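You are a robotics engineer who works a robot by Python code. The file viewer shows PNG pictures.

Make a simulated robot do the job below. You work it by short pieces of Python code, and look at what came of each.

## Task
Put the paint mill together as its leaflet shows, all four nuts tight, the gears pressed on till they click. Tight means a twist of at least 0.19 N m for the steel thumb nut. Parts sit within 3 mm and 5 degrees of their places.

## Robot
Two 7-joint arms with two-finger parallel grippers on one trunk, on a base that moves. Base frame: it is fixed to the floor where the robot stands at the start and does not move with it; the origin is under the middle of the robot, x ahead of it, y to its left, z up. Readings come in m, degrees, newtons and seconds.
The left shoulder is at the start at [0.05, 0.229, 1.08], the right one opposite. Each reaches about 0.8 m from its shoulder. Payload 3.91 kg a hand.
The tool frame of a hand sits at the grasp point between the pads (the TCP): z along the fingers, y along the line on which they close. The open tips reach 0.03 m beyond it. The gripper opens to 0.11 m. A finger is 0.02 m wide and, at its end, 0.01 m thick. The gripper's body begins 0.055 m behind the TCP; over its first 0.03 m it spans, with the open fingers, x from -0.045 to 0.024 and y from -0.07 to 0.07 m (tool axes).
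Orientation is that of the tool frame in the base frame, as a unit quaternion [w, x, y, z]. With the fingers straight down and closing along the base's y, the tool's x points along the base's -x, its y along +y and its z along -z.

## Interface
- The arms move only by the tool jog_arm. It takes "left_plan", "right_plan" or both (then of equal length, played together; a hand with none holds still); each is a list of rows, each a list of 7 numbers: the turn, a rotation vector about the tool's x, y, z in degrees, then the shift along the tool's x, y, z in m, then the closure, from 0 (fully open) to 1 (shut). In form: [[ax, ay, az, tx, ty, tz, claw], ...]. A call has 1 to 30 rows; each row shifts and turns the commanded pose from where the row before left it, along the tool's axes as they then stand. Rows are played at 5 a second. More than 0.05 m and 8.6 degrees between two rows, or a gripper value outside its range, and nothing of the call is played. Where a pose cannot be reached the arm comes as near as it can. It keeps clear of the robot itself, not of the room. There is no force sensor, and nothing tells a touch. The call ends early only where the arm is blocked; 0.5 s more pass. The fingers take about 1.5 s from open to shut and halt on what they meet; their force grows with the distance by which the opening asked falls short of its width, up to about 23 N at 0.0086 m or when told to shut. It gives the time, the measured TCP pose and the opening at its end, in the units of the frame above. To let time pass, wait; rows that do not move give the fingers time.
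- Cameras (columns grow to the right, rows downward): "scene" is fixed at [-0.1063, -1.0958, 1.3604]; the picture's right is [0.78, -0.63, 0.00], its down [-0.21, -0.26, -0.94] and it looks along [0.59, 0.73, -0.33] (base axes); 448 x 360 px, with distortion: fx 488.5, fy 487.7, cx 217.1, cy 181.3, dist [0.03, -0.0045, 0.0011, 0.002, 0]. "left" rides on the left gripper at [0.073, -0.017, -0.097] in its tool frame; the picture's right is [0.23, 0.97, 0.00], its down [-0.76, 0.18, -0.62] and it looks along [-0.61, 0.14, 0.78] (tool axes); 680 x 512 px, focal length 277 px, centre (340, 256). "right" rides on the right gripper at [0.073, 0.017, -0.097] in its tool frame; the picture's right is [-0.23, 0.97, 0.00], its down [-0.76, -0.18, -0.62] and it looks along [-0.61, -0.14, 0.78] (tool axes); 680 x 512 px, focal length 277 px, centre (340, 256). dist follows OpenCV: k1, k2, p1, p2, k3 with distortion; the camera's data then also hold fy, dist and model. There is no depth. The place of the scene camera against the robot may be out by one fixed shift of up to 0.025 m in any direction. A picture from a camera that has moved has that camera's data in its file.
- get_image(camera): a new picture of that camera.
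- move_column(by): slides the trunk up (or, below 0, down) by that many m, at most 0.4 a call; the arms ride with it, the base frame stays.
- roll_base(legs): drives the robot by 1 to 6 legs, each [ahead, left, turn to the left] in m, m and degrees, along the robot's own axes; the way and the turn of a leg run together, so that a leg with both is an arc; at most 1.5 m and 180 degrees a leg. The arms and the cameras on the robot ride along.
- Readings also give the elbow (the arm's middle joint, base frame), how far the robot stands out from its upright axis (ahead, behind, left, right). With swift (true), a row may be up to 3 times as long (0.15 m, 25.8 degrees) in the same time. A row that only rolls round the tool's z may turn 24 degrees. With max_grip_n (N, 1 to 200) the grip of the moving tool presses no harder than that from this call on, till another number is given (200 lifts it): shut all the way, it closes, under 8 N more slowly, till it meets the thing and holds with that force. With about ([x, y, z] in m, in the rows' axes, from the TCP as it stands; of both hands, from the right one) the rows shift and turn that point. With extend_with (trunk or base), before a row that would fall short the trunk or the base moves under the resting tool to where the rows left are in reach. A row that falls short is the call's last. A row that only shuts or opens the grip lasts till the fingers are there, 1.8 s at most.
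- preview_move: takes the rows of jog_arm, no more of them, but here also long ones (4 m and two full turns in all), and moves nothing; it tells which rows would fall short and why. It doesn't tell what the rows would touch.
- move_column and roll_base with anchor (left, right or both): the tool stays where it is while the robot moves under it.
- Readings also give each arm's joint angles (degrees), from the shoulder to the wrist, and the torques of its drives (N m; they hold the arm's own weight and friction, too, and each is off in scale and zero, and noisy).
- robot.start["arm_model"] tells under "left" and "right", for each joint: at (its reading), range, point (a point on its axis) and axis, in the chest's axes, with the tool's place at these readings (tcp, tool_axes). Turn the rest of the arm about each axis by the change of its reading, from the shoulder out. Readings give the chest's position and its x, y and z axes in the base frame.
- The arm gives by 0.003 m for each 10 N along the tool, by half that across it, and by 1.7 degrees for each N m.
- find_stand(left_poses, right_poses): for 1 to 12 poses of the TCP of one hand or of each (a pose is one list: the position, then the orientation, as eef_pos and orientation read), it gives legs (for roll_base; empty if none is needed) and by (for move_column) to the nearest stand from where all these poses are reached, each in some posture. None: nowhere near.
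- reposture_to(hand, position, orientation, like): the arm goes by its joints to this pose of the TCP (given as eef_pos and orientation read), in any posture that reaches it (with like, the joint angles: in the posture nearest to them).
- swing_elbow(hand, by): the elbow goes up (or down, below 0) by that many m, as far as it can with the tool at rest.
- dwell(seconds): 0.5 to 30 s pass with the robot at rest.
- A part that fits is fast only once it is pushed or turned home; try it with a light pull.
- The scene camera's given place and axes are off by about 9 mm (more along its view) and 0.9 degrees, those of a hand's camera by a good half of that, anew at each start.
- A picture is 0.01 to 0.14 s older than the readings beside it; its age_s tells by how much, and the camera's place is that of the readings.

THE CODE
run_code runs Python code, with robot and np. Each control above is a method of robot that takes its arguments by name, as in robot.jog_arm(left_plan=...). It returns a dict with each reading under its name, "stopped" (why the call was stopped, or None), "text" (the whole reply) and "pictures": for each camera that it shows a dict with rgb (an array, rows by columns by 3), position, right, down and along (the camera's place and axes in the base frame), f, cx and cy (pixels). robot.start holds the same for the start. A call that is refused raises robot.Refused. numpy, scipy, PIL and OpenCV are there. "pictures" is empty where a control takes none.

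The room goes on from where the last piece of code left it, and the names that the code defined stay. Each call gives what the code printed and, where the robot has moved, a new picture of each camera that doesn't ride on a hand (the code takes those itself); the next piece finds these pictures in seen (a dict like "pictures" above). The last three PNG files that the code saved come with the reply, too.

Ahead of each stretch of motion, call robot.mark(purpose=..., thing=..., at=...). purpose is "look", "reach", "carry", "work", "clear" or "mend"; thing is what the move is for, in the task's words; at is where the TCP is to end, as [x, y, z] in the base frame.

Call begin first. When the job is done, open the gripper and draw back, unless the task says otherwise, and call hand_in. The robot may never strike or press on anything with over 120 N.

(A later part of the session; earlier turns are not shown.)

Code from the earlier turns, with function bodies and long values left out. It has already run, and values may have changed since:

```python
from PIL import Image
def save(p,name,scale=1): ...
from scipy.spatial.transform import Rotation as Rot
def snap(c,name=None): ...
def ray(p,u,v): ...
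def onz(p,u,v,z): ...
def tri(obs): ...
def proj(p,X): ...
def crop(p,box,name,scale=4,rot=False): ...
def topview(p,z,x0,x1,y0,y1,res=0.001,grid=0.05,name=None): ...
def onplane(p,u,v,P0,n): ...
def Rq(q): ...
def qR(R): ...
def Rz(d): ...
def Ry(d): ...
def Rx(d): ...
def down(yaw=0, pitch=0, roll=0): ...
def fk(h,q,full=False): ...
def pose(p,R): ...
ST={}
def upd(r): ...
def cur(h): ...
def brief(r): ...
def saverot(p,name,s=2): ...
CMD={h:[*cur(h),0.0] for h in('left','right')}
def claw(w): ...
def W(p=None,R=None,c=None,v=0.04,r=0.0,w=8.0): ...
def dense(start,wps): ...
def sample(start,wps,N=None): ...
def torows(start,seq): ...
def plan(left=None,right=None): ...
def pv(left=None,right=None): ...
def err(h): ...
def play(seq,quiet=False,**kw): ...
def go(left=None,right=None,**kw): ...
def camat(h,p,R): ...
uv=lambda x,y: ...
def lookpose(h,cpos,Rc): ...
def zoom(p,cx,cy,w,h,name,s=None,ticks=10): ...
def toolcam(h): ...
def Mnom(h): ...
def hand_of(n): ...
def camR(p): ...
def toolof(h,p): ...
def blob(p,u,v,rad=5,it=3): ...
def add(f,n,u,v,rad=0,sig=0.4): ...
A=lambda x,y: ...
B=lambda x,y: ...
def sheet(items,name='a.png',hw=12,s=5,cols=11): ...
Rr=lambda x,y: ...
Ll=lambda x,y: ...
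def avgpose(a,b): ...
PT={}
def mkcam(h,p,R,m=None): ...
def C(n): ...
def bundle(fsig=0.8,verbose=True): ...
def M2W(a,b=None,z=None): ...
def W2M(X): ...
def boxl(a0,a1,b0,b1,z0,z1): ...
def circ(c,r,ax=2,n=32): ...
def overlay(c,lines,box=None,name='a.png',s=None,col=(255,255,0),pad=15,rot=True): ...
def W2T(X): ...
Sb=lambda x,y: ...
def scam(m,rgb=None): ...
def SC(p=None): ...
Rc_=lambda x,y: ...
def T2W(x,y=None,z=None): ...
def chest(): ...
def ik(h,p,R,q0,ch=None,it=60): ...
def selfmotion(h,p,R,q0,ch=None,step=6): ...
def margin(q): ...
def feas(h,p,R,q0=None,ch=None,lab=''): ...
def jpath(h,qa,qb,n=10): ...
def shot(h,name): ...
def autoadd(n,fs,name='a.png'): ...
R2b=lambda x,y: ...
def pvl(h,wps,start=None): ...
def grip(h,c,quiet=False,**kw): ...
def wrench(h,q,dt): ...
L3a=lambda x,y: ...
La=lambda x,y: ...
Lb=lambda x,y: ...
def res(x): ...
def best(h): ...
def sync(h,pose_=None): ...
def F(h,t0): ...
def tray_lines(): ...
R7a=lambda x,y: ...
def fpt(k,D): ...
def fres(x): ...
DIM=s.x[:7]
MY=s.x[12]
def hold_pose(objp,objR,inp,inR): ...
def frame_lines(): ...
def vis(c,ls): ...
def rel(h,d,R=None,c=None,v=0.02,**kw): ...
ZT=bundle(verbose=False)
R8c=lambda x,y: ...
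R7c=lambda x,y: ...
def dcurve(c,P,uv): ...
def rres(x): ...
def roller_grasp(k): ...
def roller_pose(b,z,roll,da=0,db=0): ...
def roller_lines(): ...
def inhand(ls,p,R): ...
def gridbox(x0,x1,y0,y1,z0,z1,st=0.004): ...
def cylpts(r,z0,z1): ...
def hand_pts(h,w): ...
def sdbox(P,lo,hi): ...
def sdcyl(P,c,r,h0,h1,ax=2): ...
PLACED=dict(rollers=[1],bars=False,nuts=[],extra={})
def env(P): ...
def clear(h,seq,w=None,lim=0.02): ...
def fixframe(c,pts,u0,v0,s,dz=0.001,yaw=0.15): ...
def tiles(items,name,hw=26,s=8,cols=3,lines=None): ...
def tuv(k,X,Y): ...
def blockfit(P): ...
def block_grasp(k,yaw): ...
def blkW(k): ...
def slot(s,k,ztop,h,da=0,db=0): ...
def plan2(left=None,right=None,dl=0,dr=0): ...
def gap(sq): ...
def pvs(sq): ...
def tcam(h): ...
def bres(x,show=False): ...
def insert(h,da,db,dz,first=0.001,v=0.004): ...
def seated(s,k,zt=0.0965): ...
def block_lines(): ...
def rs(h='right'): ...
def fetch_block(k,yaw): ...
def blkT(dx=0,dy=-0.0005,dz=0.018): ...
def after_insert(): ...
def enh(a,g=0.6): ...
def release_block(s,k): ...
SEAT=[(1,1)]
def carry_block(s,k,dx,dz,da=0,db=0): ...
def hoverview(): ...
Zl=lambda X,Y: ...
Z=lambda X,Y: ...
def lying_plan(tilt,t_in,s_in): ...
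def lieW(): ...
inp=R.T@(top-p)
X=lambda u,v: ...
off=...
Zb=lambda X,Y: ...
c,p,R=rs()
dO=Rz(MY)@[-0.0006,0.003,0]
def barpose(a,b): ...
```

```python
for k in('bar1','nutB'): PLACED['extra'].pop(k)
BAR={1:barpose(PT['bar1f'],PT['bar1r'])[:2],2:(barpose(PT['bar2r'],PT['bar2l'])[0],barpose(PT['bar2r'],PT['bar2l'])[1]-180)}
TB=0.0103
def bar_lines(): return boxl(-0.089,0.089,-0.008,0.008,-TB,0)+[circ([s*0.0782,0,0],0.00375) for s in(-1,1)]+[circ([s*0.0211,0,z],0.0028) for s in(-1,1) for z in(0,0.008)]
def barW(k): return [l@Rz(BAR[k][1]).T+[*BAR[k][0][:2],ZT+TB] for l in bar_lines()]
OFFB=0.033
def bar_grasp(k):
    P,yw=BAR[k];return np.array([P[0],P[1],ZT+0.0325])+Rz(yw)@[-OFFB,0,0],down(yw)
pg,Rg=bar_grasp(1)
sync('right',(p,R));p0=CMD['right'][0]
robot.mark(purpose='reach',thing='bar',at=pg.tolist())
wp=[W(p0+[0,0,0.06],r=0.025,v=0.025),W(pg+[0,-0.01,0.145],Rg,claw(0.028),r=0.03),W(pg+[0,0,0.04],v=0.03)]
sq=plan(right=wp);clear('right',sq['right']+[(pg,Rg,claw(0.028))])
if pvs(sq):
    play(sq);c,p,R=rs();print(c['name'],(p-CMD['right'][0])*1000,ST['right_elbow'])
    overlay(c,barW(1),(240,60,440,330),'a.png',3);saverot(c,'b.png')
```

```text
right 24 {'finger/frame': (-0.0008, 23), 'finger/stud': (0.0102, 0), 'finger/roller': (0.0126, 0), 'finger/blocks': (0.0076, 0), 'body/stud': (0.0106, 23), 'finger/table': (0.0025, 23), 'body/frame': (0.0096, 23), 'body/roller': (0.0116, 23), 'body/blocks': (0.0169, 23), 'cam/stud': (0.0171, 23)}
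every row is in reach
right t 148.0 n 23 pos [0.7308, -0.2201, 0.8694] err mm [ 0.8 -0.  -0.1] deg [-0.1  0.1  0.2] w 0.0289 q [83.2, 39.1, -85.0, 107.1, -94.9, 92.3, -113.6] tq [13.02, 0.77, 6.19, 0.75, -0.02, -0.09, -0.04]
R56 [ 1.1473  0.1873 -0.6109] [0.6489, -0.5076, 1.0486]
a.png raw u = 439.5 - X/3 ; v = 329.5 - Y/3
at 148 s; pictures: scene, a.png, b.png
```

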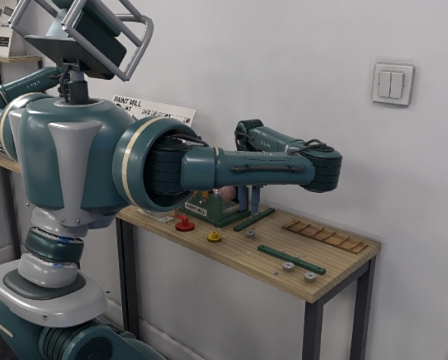

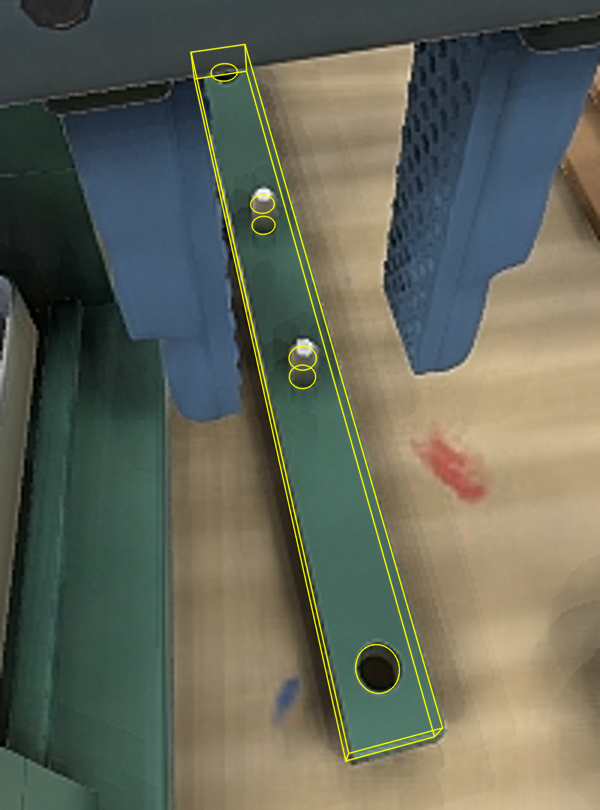

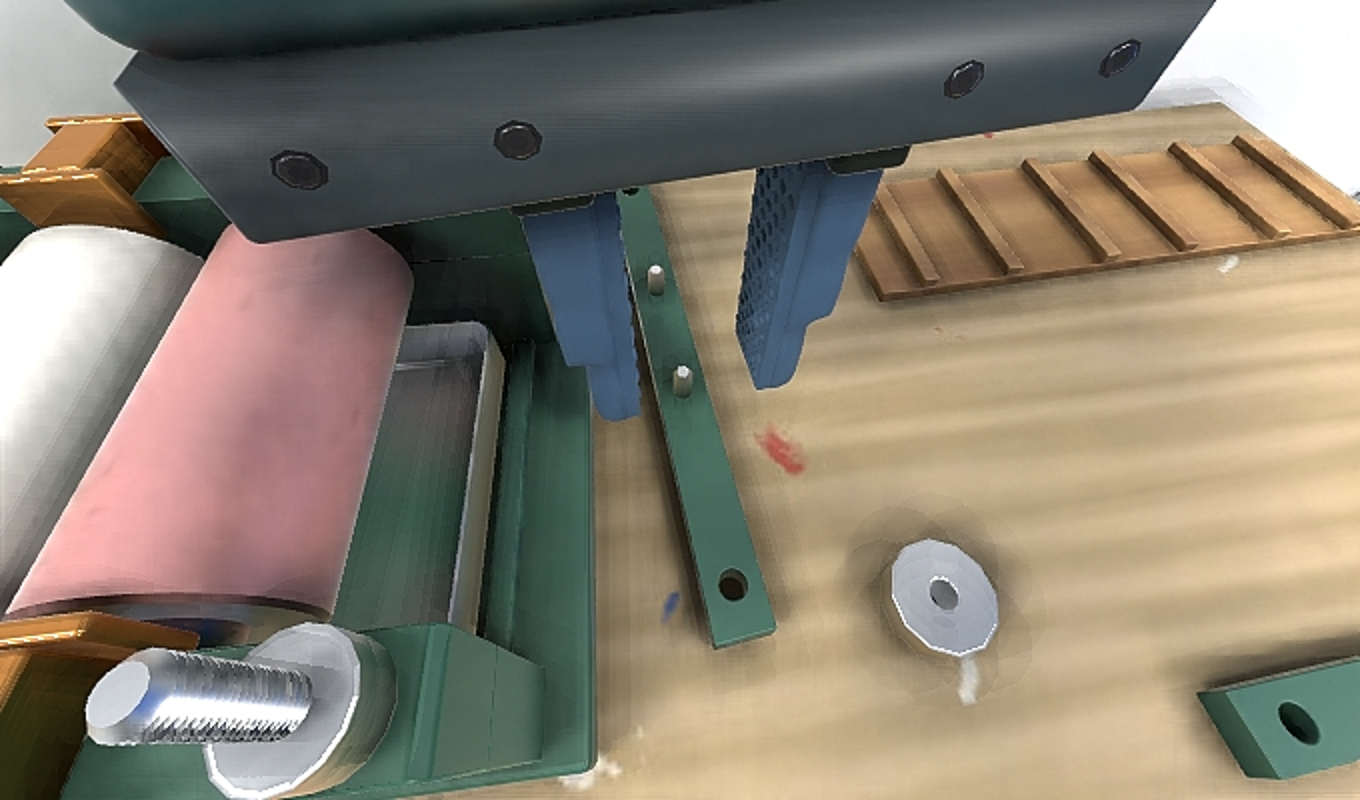

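```python
sync('right',(p,R))
go(right=[W(pg+[0,0,0.02],c=claw(0.024),v=0.015),W(pg,v=0.012)])
grip('right',1.0)
c,p,R=rs();print(c['name'],(p-pg)*1000)
overlay(c,barW(1),(240,30,440,330),'a.png',3);
```

```text
right t 149.2 n 4 pos [0.7294, -0.2207, 0.8303] err mm [-0.6 -0.6  0.8] deg [-0. -0.  0.] w 0.0241 q [79.3, 39.2, -87.3, 106.6, -99.1, 88.5, -113.9] tq [12.51, 0.25, 5.99, 1.2, -0.07, -0.12, 0.0]
right t 149.8 n 1 pos [0.7293, -0.2205, 0.8304] err mm [-0.7 -0.4  0.9] deg [-0.  -0.1  0. ] w 0.0155 q [79.3, 39.2, -87.3, 106.6, -99.1, 88.5, -113.8] tq [12.59, 0.97, 6.02, 1.19, -0.03, -0.06, -0.05]
R57 [-1.0535 -0.7601  0.9733]
a.png raw u = 439.5 - X/3 ; v = 329.5 - Y/3
at 150 s; pictures: scene, a.png
```

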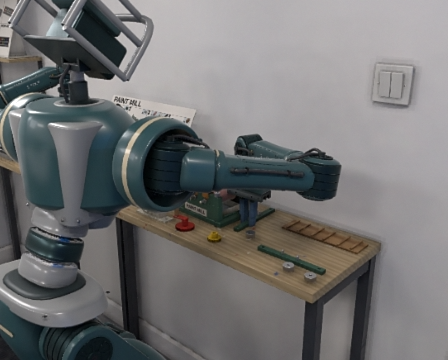

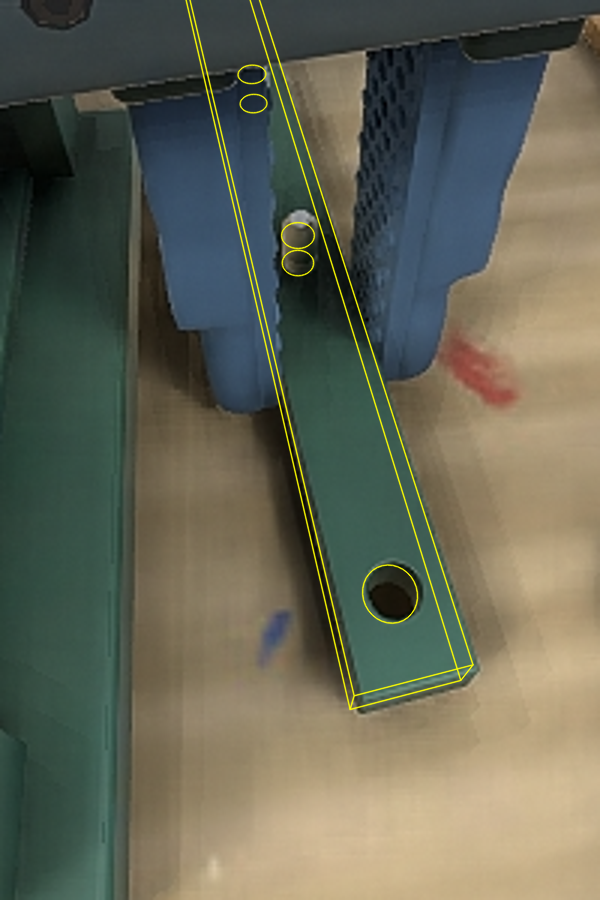

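```python
BINp=np.array([-0.0342,-0.0005,0.0232]);BINR=down(0).T
def bar_pose(s,ztop): return hold_pose(M2W(s*DIM[0],0,ztop),Rz(MY-90),BINp,BINR)
def carry_bar(s):
    pa,Ra=bar_pose(s,0.1245+TB)
    robot.mark(purpose='carry',thing='bar',at=bar_pose(s,0.0965+TB)[0].tolist())
    p0=CMD['right'][0]
    go(right=[W(p0+[0,0,0.06],v=0.02)],quiet=True)
    if ST['right_gripper_width']<0.01: print('LOST');return
    wp=[W([p0[0],p0[1],0.975],r=0.025,v=0.03),W([pa[0],pa[1],0.98],Ra,r=0.02),W(pa,v=0.015)]
    sq=plan(right=wp);clear('right',sq['right'],0.016)
    if pvs(sq): play(sq)
    return barview()
def barview():
    c,p,R=rs();print(c['name'],W2M(p+R@BINp),Rot.from_matrix(Rz(MY-90).T@R@BINR).as_euler('xyz',degrees=True))
    overlay(c,vis(c,[M2W(l) for l in frame_lines()]+[(l@BINR.T+BINp)@R.T+p for l in bar_lines()]),(230,60,430,320),'a.png',4)
    Image.fromarray(enh(zoom(c,312,135,90,100,None,10),0.7)).save('b.png');saverot(c,'c.png')
    return c,p,R
c,p,R=carry_bar(1)
```

```text
right 18 {}
every row is in reach
right t 154.9 n 18 pos [0.7553, -0.0526, 0.9565] err mm [0.7 0.8 1.6] deg [ 0.1 -0.2  0.1] w 0.0154 q [95.9, 7.5, -85.1, 75.3, -85.9, 96.8, -15.6] tq [15.99, 1.03, 6.58, 0.08, -0.1, -0.08, -0.01]
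R58 [0.0521 0.0006 0.1368] [0.2564 0.1142 0.0219]
a.png raw u = 429.5 - X/4 ; v = 319.5 - Y/4
None raw u = 356.5 - X/10 ; v = 184.5 - Y/10
at 155 s; pictures: scene, a.png, b.png, c.png
```

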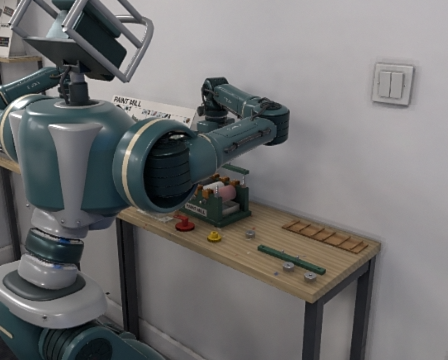

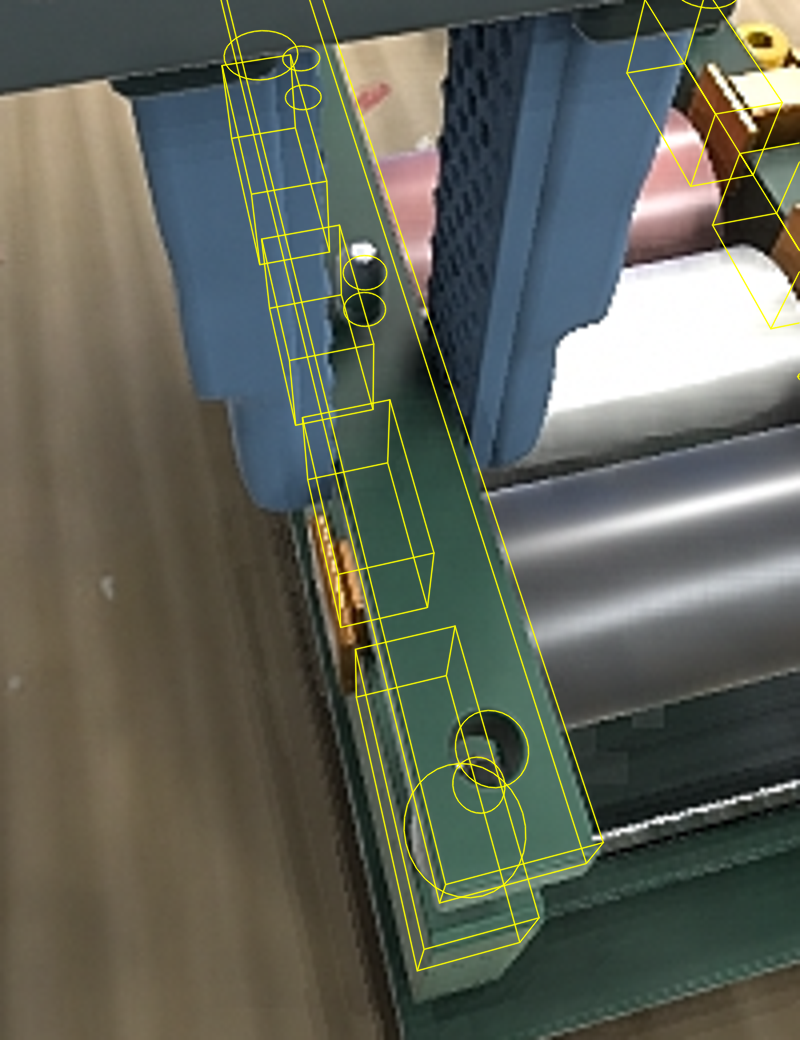

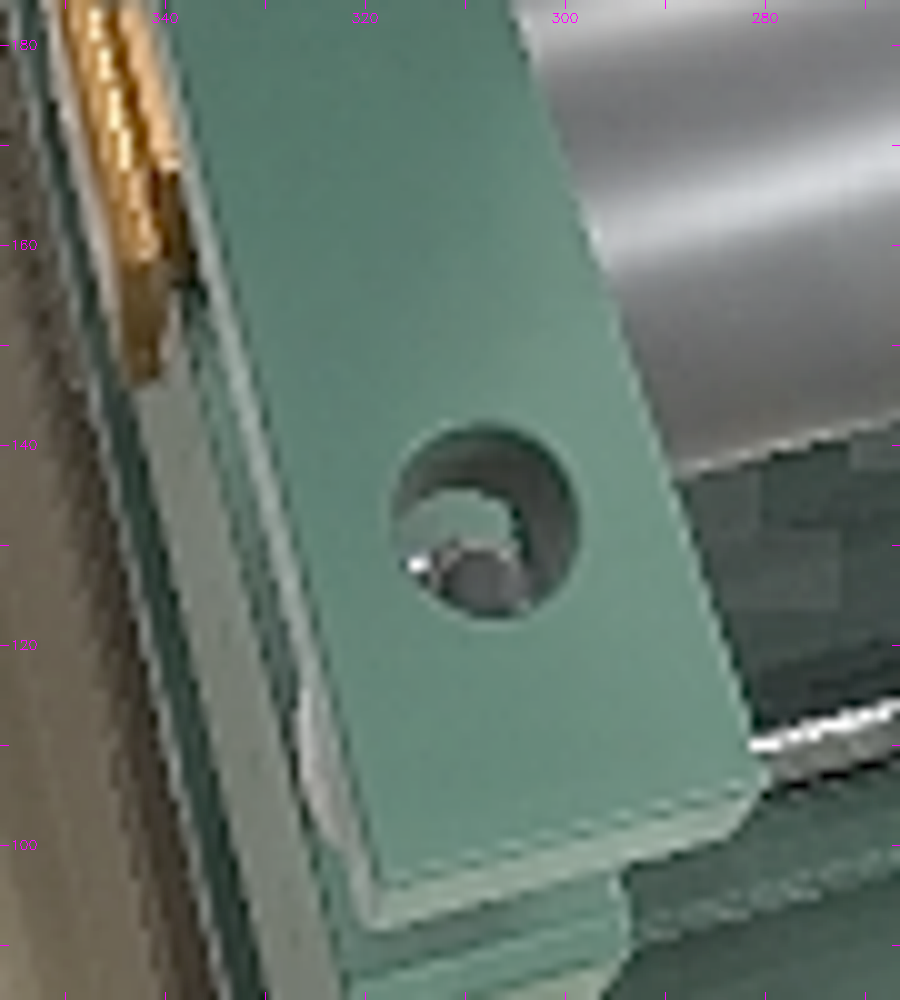

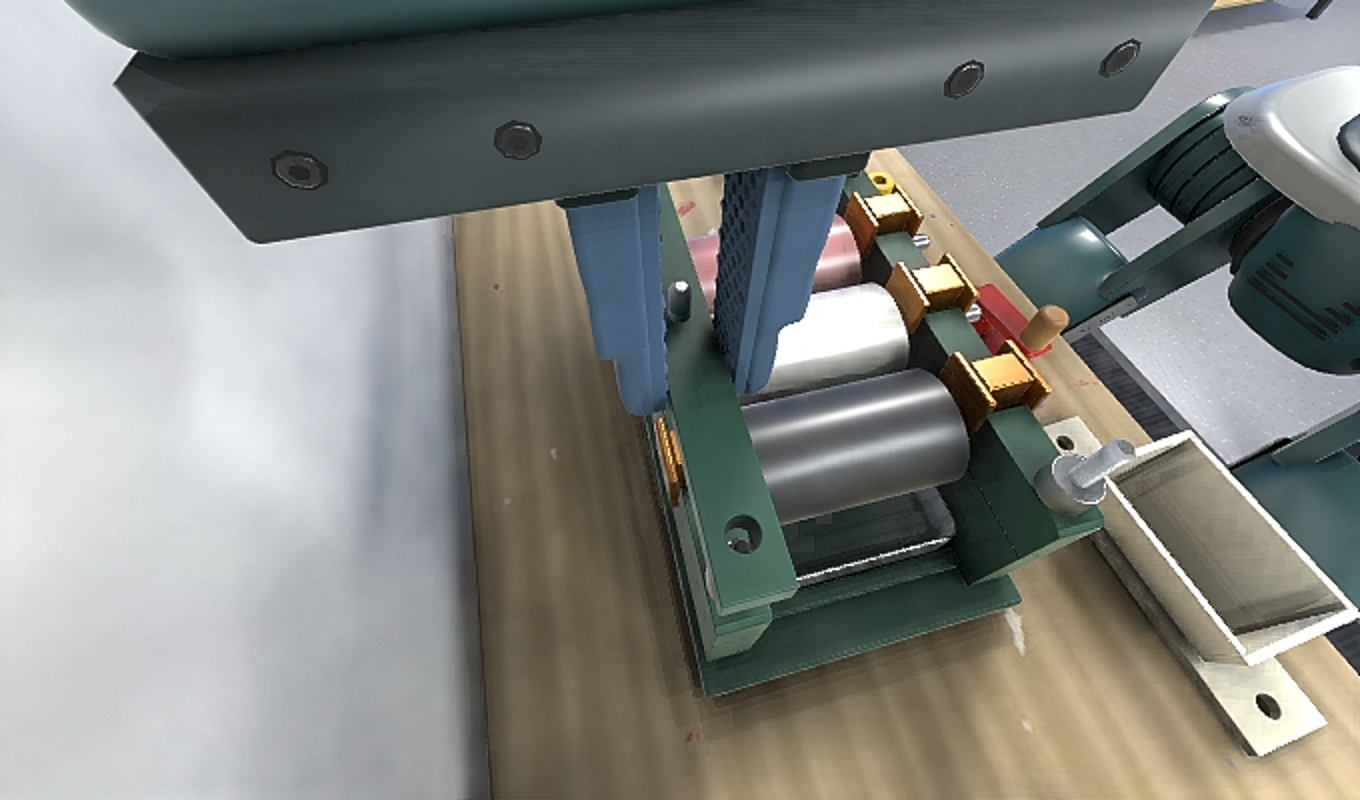

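```python
import inspect
c,p,R=barview()
print(ST["right joints allow a turn about the tool's z of"],ST['right_joint angles'])
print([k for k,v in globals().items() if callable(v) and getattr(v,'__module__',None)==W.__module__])
```

```text
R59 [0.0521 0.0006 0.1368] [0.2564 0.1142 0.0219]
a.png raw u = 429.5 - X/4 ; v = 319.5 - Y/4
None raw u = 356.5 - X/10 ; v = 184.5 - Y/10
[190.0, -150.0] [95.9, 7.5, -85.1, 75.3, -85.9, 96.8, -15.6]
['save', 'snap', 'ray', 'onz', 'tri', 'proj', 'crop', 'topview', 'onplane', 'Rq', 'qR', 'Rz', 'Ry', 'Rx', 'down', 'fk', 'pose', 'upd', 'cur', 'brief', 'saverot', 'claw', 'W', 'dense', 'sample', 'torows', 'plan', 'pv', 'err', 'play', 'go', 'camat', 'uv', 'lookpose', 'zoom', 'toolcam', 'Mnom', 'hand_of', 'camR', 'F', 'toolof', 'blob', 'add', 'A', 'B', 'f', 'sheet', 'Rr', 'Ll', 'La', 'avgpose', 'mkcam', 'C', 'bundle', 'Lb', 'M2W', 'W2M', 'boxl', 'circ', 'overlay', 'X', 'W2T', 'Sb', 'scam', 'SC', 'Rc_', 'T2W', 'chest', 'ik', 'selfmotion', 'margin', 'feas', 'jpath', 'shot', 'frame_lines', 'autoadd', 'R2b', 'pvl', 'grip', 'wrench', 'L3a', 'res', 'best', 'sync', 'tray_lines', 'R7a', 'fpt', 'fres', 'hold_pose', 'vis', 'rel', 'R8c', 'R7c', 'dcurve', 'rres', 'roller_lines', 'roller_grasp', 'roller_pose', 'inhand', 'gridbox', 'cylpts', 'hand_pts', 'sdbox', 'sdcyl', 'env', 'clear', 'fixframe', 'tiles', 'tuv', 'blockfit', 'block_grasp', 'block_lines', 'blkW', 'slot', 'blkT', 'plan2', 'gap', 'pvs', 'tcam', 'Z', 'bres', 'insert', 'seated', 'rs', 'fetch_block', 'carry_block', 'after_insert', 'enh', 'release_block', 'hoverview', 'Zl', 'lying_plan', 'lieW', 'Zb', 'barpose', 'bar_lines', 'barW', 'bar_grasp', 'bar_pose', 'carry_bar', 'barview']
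at 155 s; pictures: a.png, b.png, c.png
```

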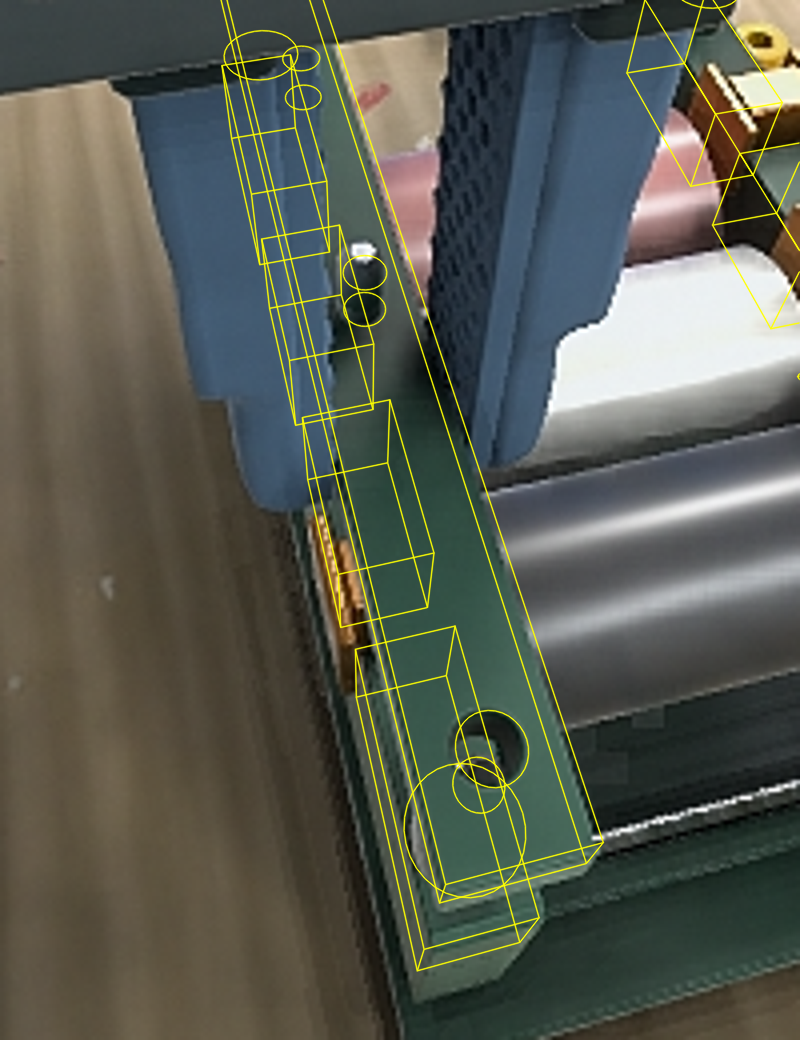

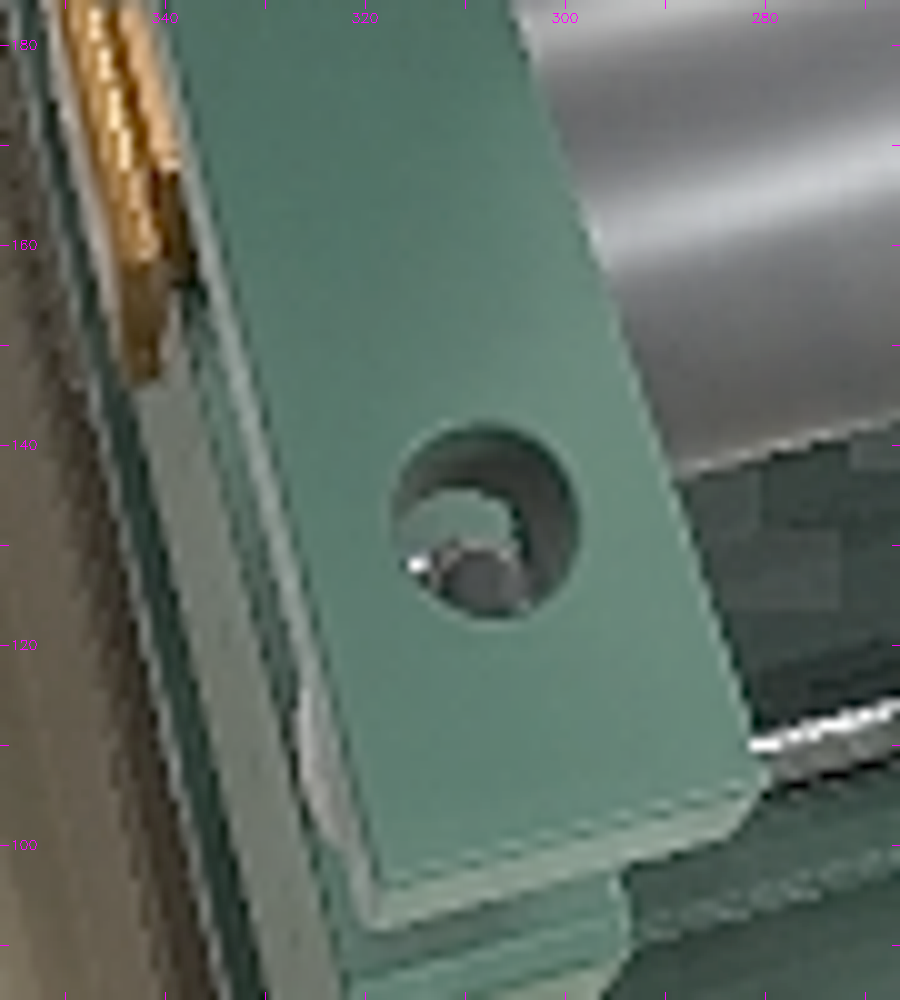

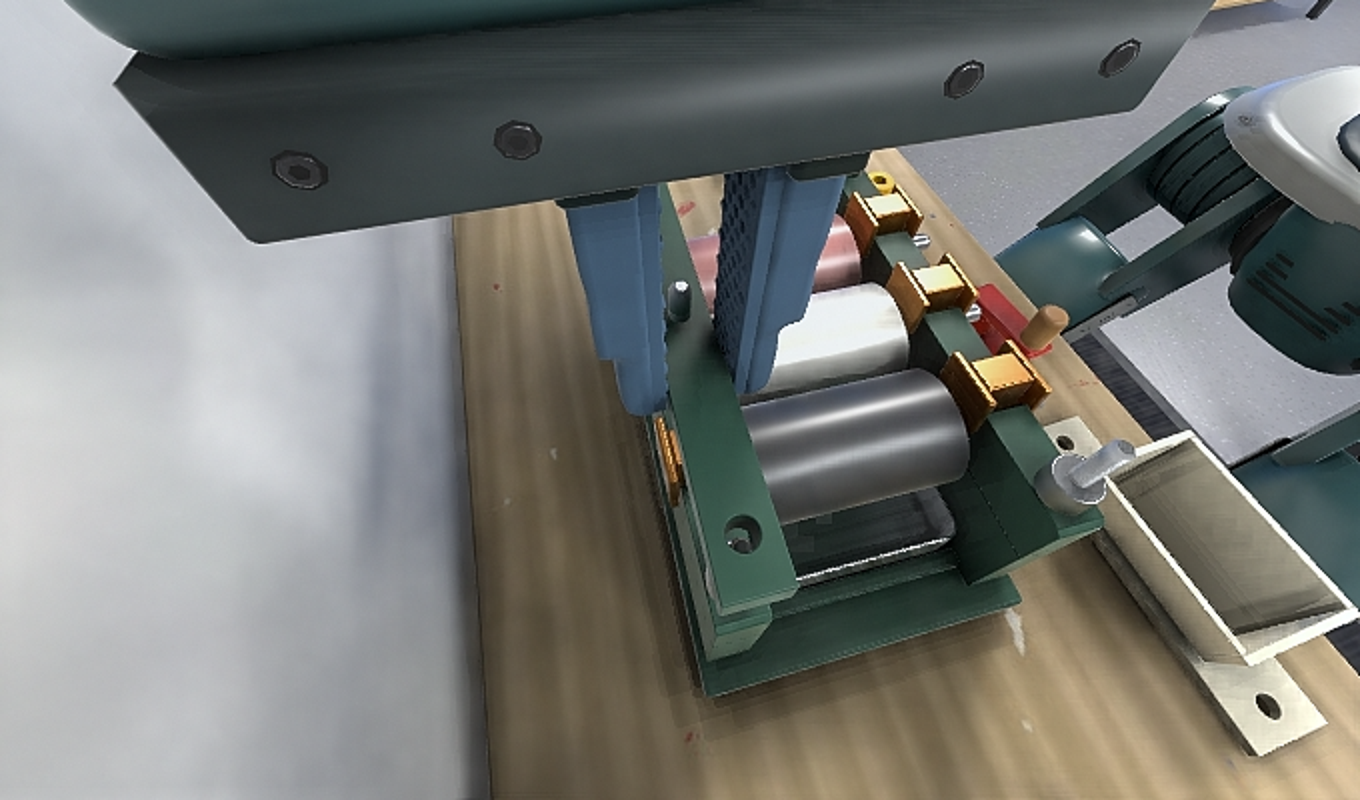

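```python
robot.mark(purpose='carry',thing='bar',at=bar_pose(1,0.0965+TB)[0].tolist())
tq0=np.array(ST['right_joint torques'])
insert('right',-0.0004,-0.0003,0.0125)
c,p,R=barview()
```

```text
right t 156.3 n 5 pos [0.7541, -0.0543, 0.9441] err mm [-0.1 -0.5  1.7] deg [ 0.1 -0.2  0.1] w 0.0154 q [94.8, 7.8, -85.8, 76.3, -86.7, 95.6, -15.2] tq [15.64, 0.92, 6.28, -0.22, -0.13, -0.1, -0.08]
force (mill axes) [ 1.   0.5 -0.8] [-0.09  0.13  0.07]
R60 [0.0513 0.     0.124 ] [0.2416 0.1164 0.0276]
a.png raw u = 429.5 - X/4 ; v = 319.5 - Y/4
None raw u = 356.5 - X/10 ; v = 184.5 - Y/10
at 156 s; pictures: scene, a.png, b.png, c.png
```

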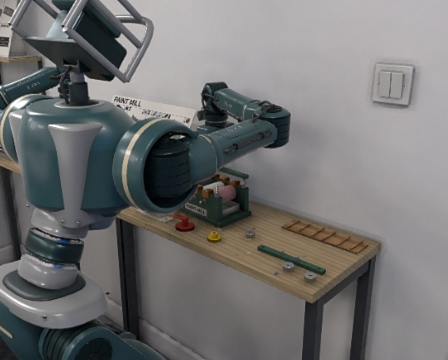

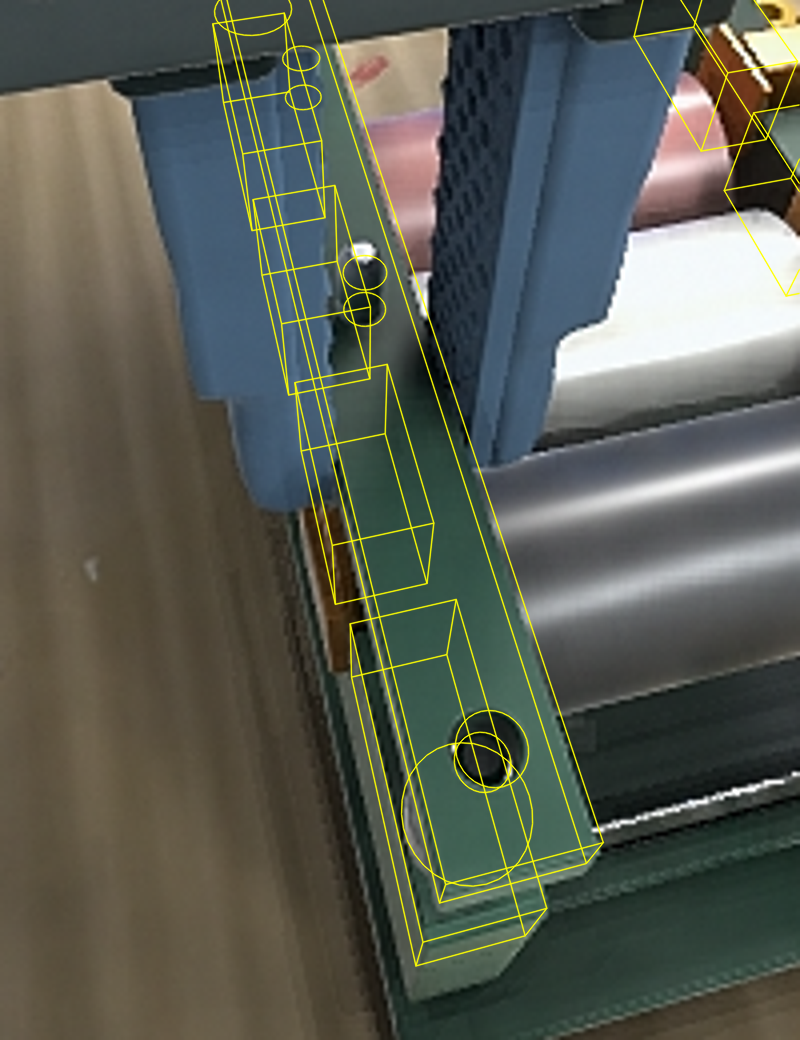

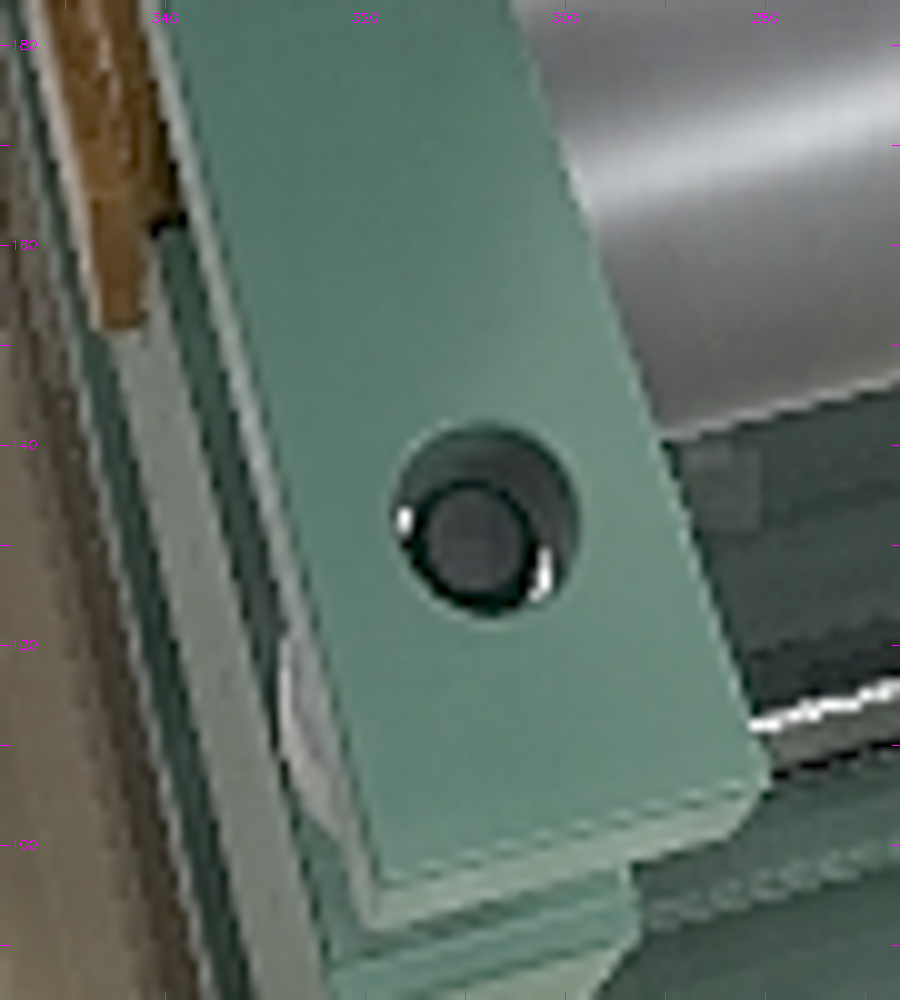

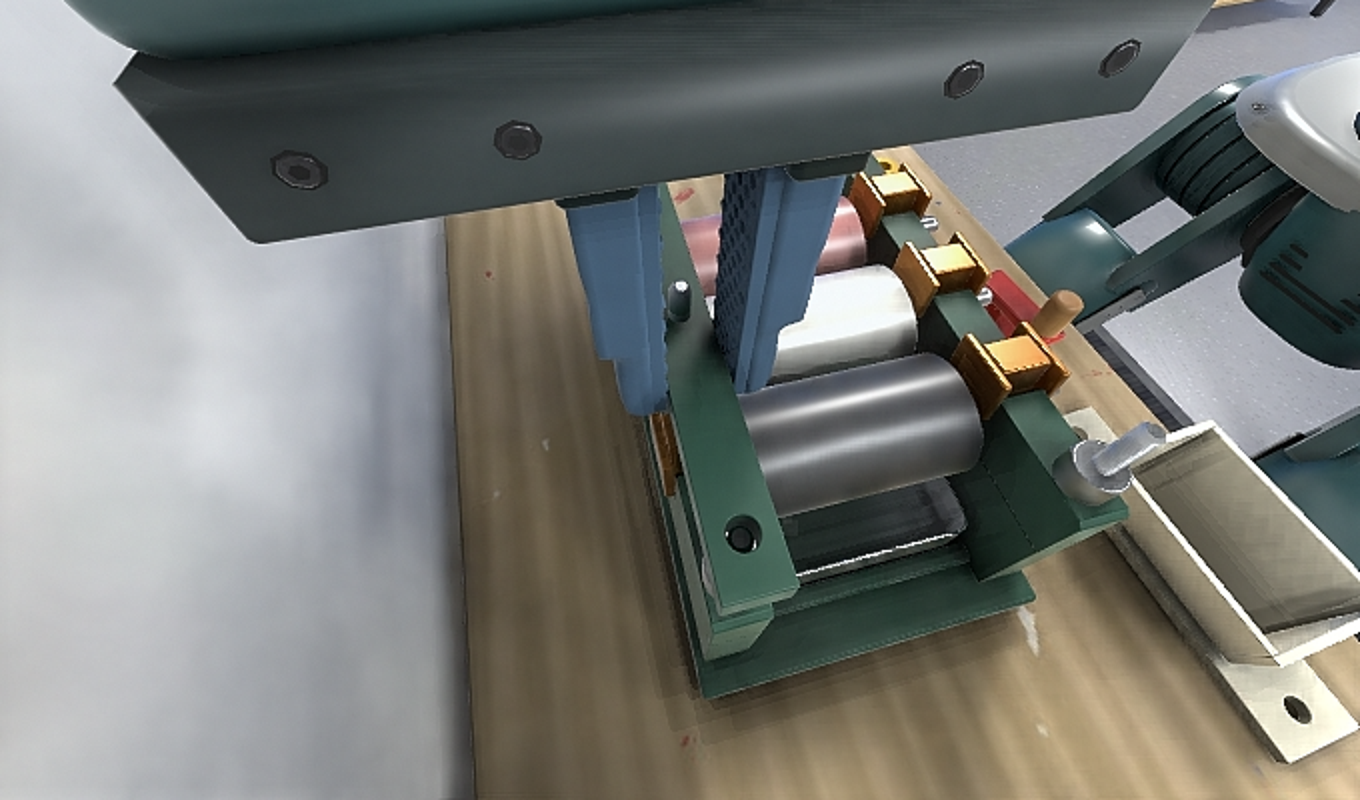

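```python
insert('right',0.0,0.0,0.0178,v=0.005)
c,p,R=barview()
```

```text
right t 157.5 n 5 pos [0.7536, -0.0539, 0.9274] err mm [-0.6 -0.1  2.8] deg [ 0.  -0.3  0.1] w 0.0154 q [93.2, 8.0, -86.8, 76.8, -87.9, 94.2, -15.0] tq [14.89, 0.03, 5.99, -0.21, -0.1, -0.24, -0.07]
force (mill axes) [ 0.2  1.9 -1.6] [-0.19  0.02 -0.01]
R61 [ 0.05   -0.0002  0.1074] [0.3244 0.0141 0.0385]
a.png raw u = 429.5 - X/4 ; v = 319.5 - Y/4
None raw u = 356.5 - X/10 ; v = 184.5 - Y/10
at 158 s; pictures: scene, a.png, b.png, c.png
```

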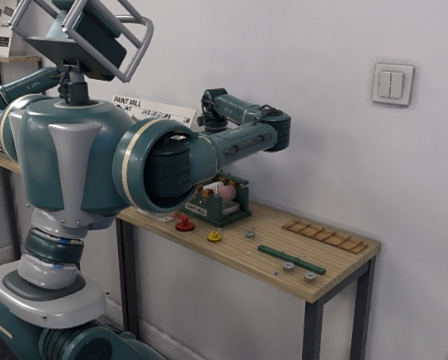

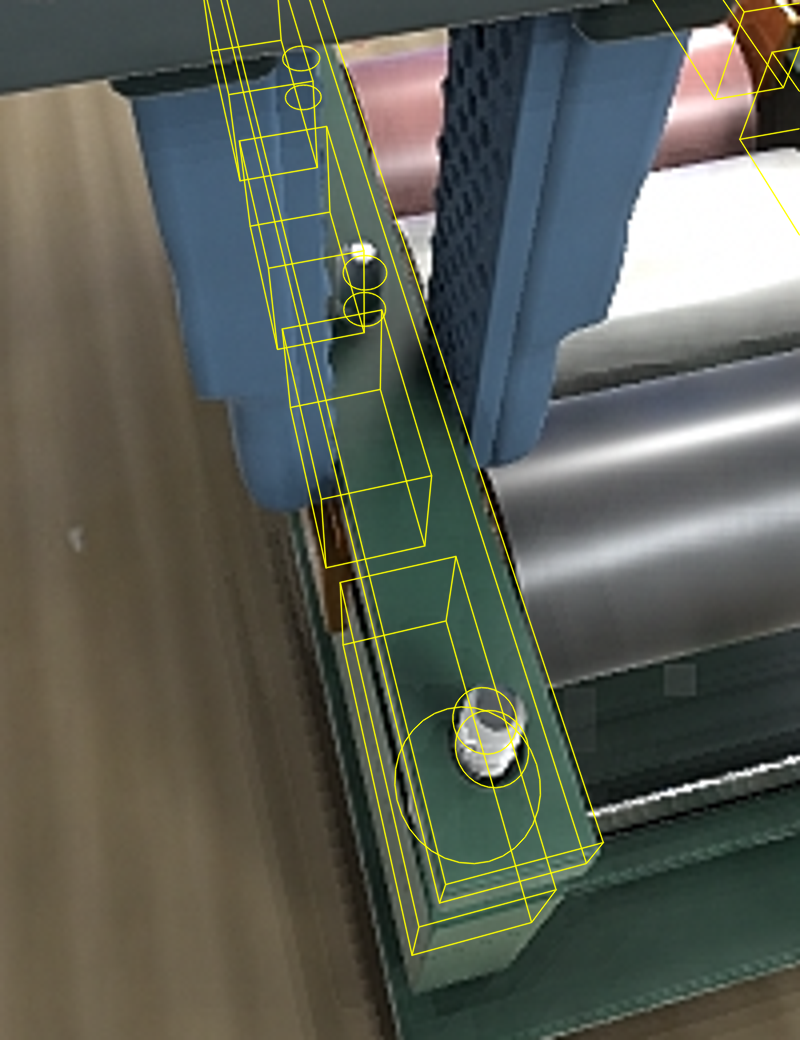

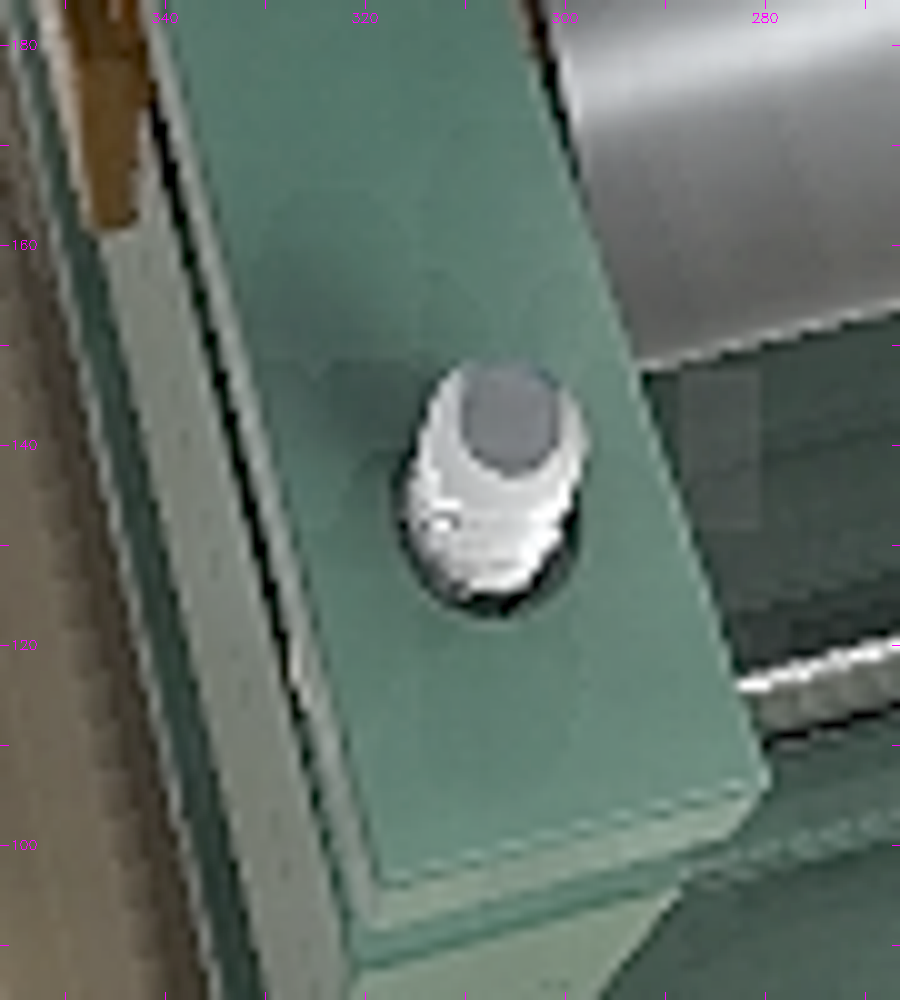

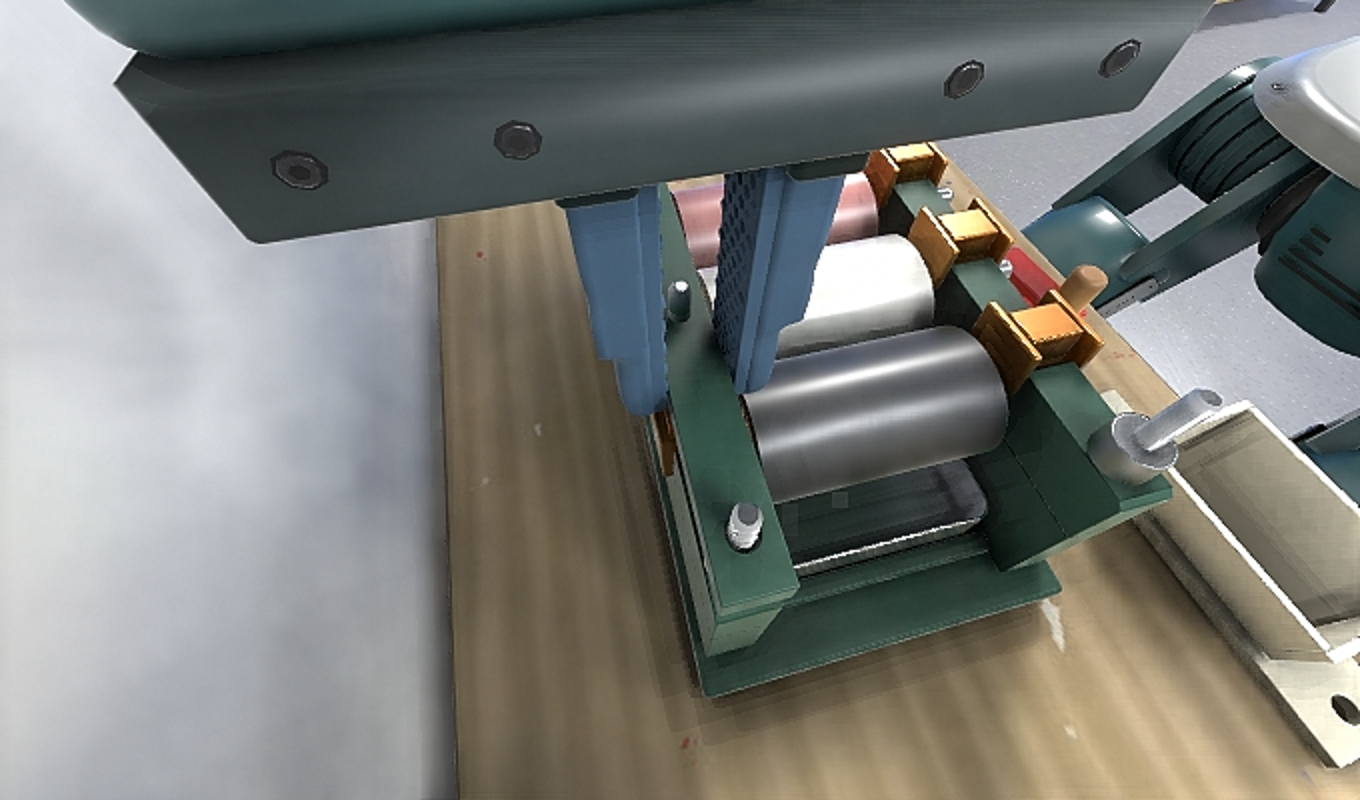

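```python
g,Rg=bar_grasp(2);print(g,OFFB,TB)
p0=CMD['right'][0].copy()
robot.mark(purpose='clear',thing='bar',at=(p0+[0,0,0.045]).tolist())
grip('right',claw(0.028),quiet=True)
robot.mark(purpose='reach',thing='bar',at=g.tolist())
wp=[W(p0+[0,0,0.055],v=0.025,r=0.02),W([0.70,-0.27,0.975],r=0.04),W([g[0],g[1],0.93],Rg,r=0.03),W(g+[0,0,0.03],v=0.02)]
sq=plan(right=wp);clear('right',sq['right'])
if pvs(sq): play(sq)
c,p,R=rs();print(c['name'])
overlay(c,vis(c,barW(2)),(230,60,430,320),'a.png',4);saverot(c,'c.png')
```

```text
[ 0.6611 -0.3992  0.8295] 0.033 0.0103
right 16 {'finger/blocks': (0.0134, 0)}
every row is in reach
right t 161.8 n 16 pos [0.6588, -0.3994, 0.8605] err mm [-2.3 -0.2  1. ] deg [ 0.1 -0.4 -0.1] w 0.0275 q [78.9, 78.4, -84.9, 130.6, -95.7, 86.7, -35.5] tq [6.71, 2.07, 4.95, 0.56, -0.14, -0.18, -0.09]
R62
a.png raw u = 429.5 - X/4 ; v = 319.5 - Y/4
at 162 s; pictures: scene, a.png, c.png
```

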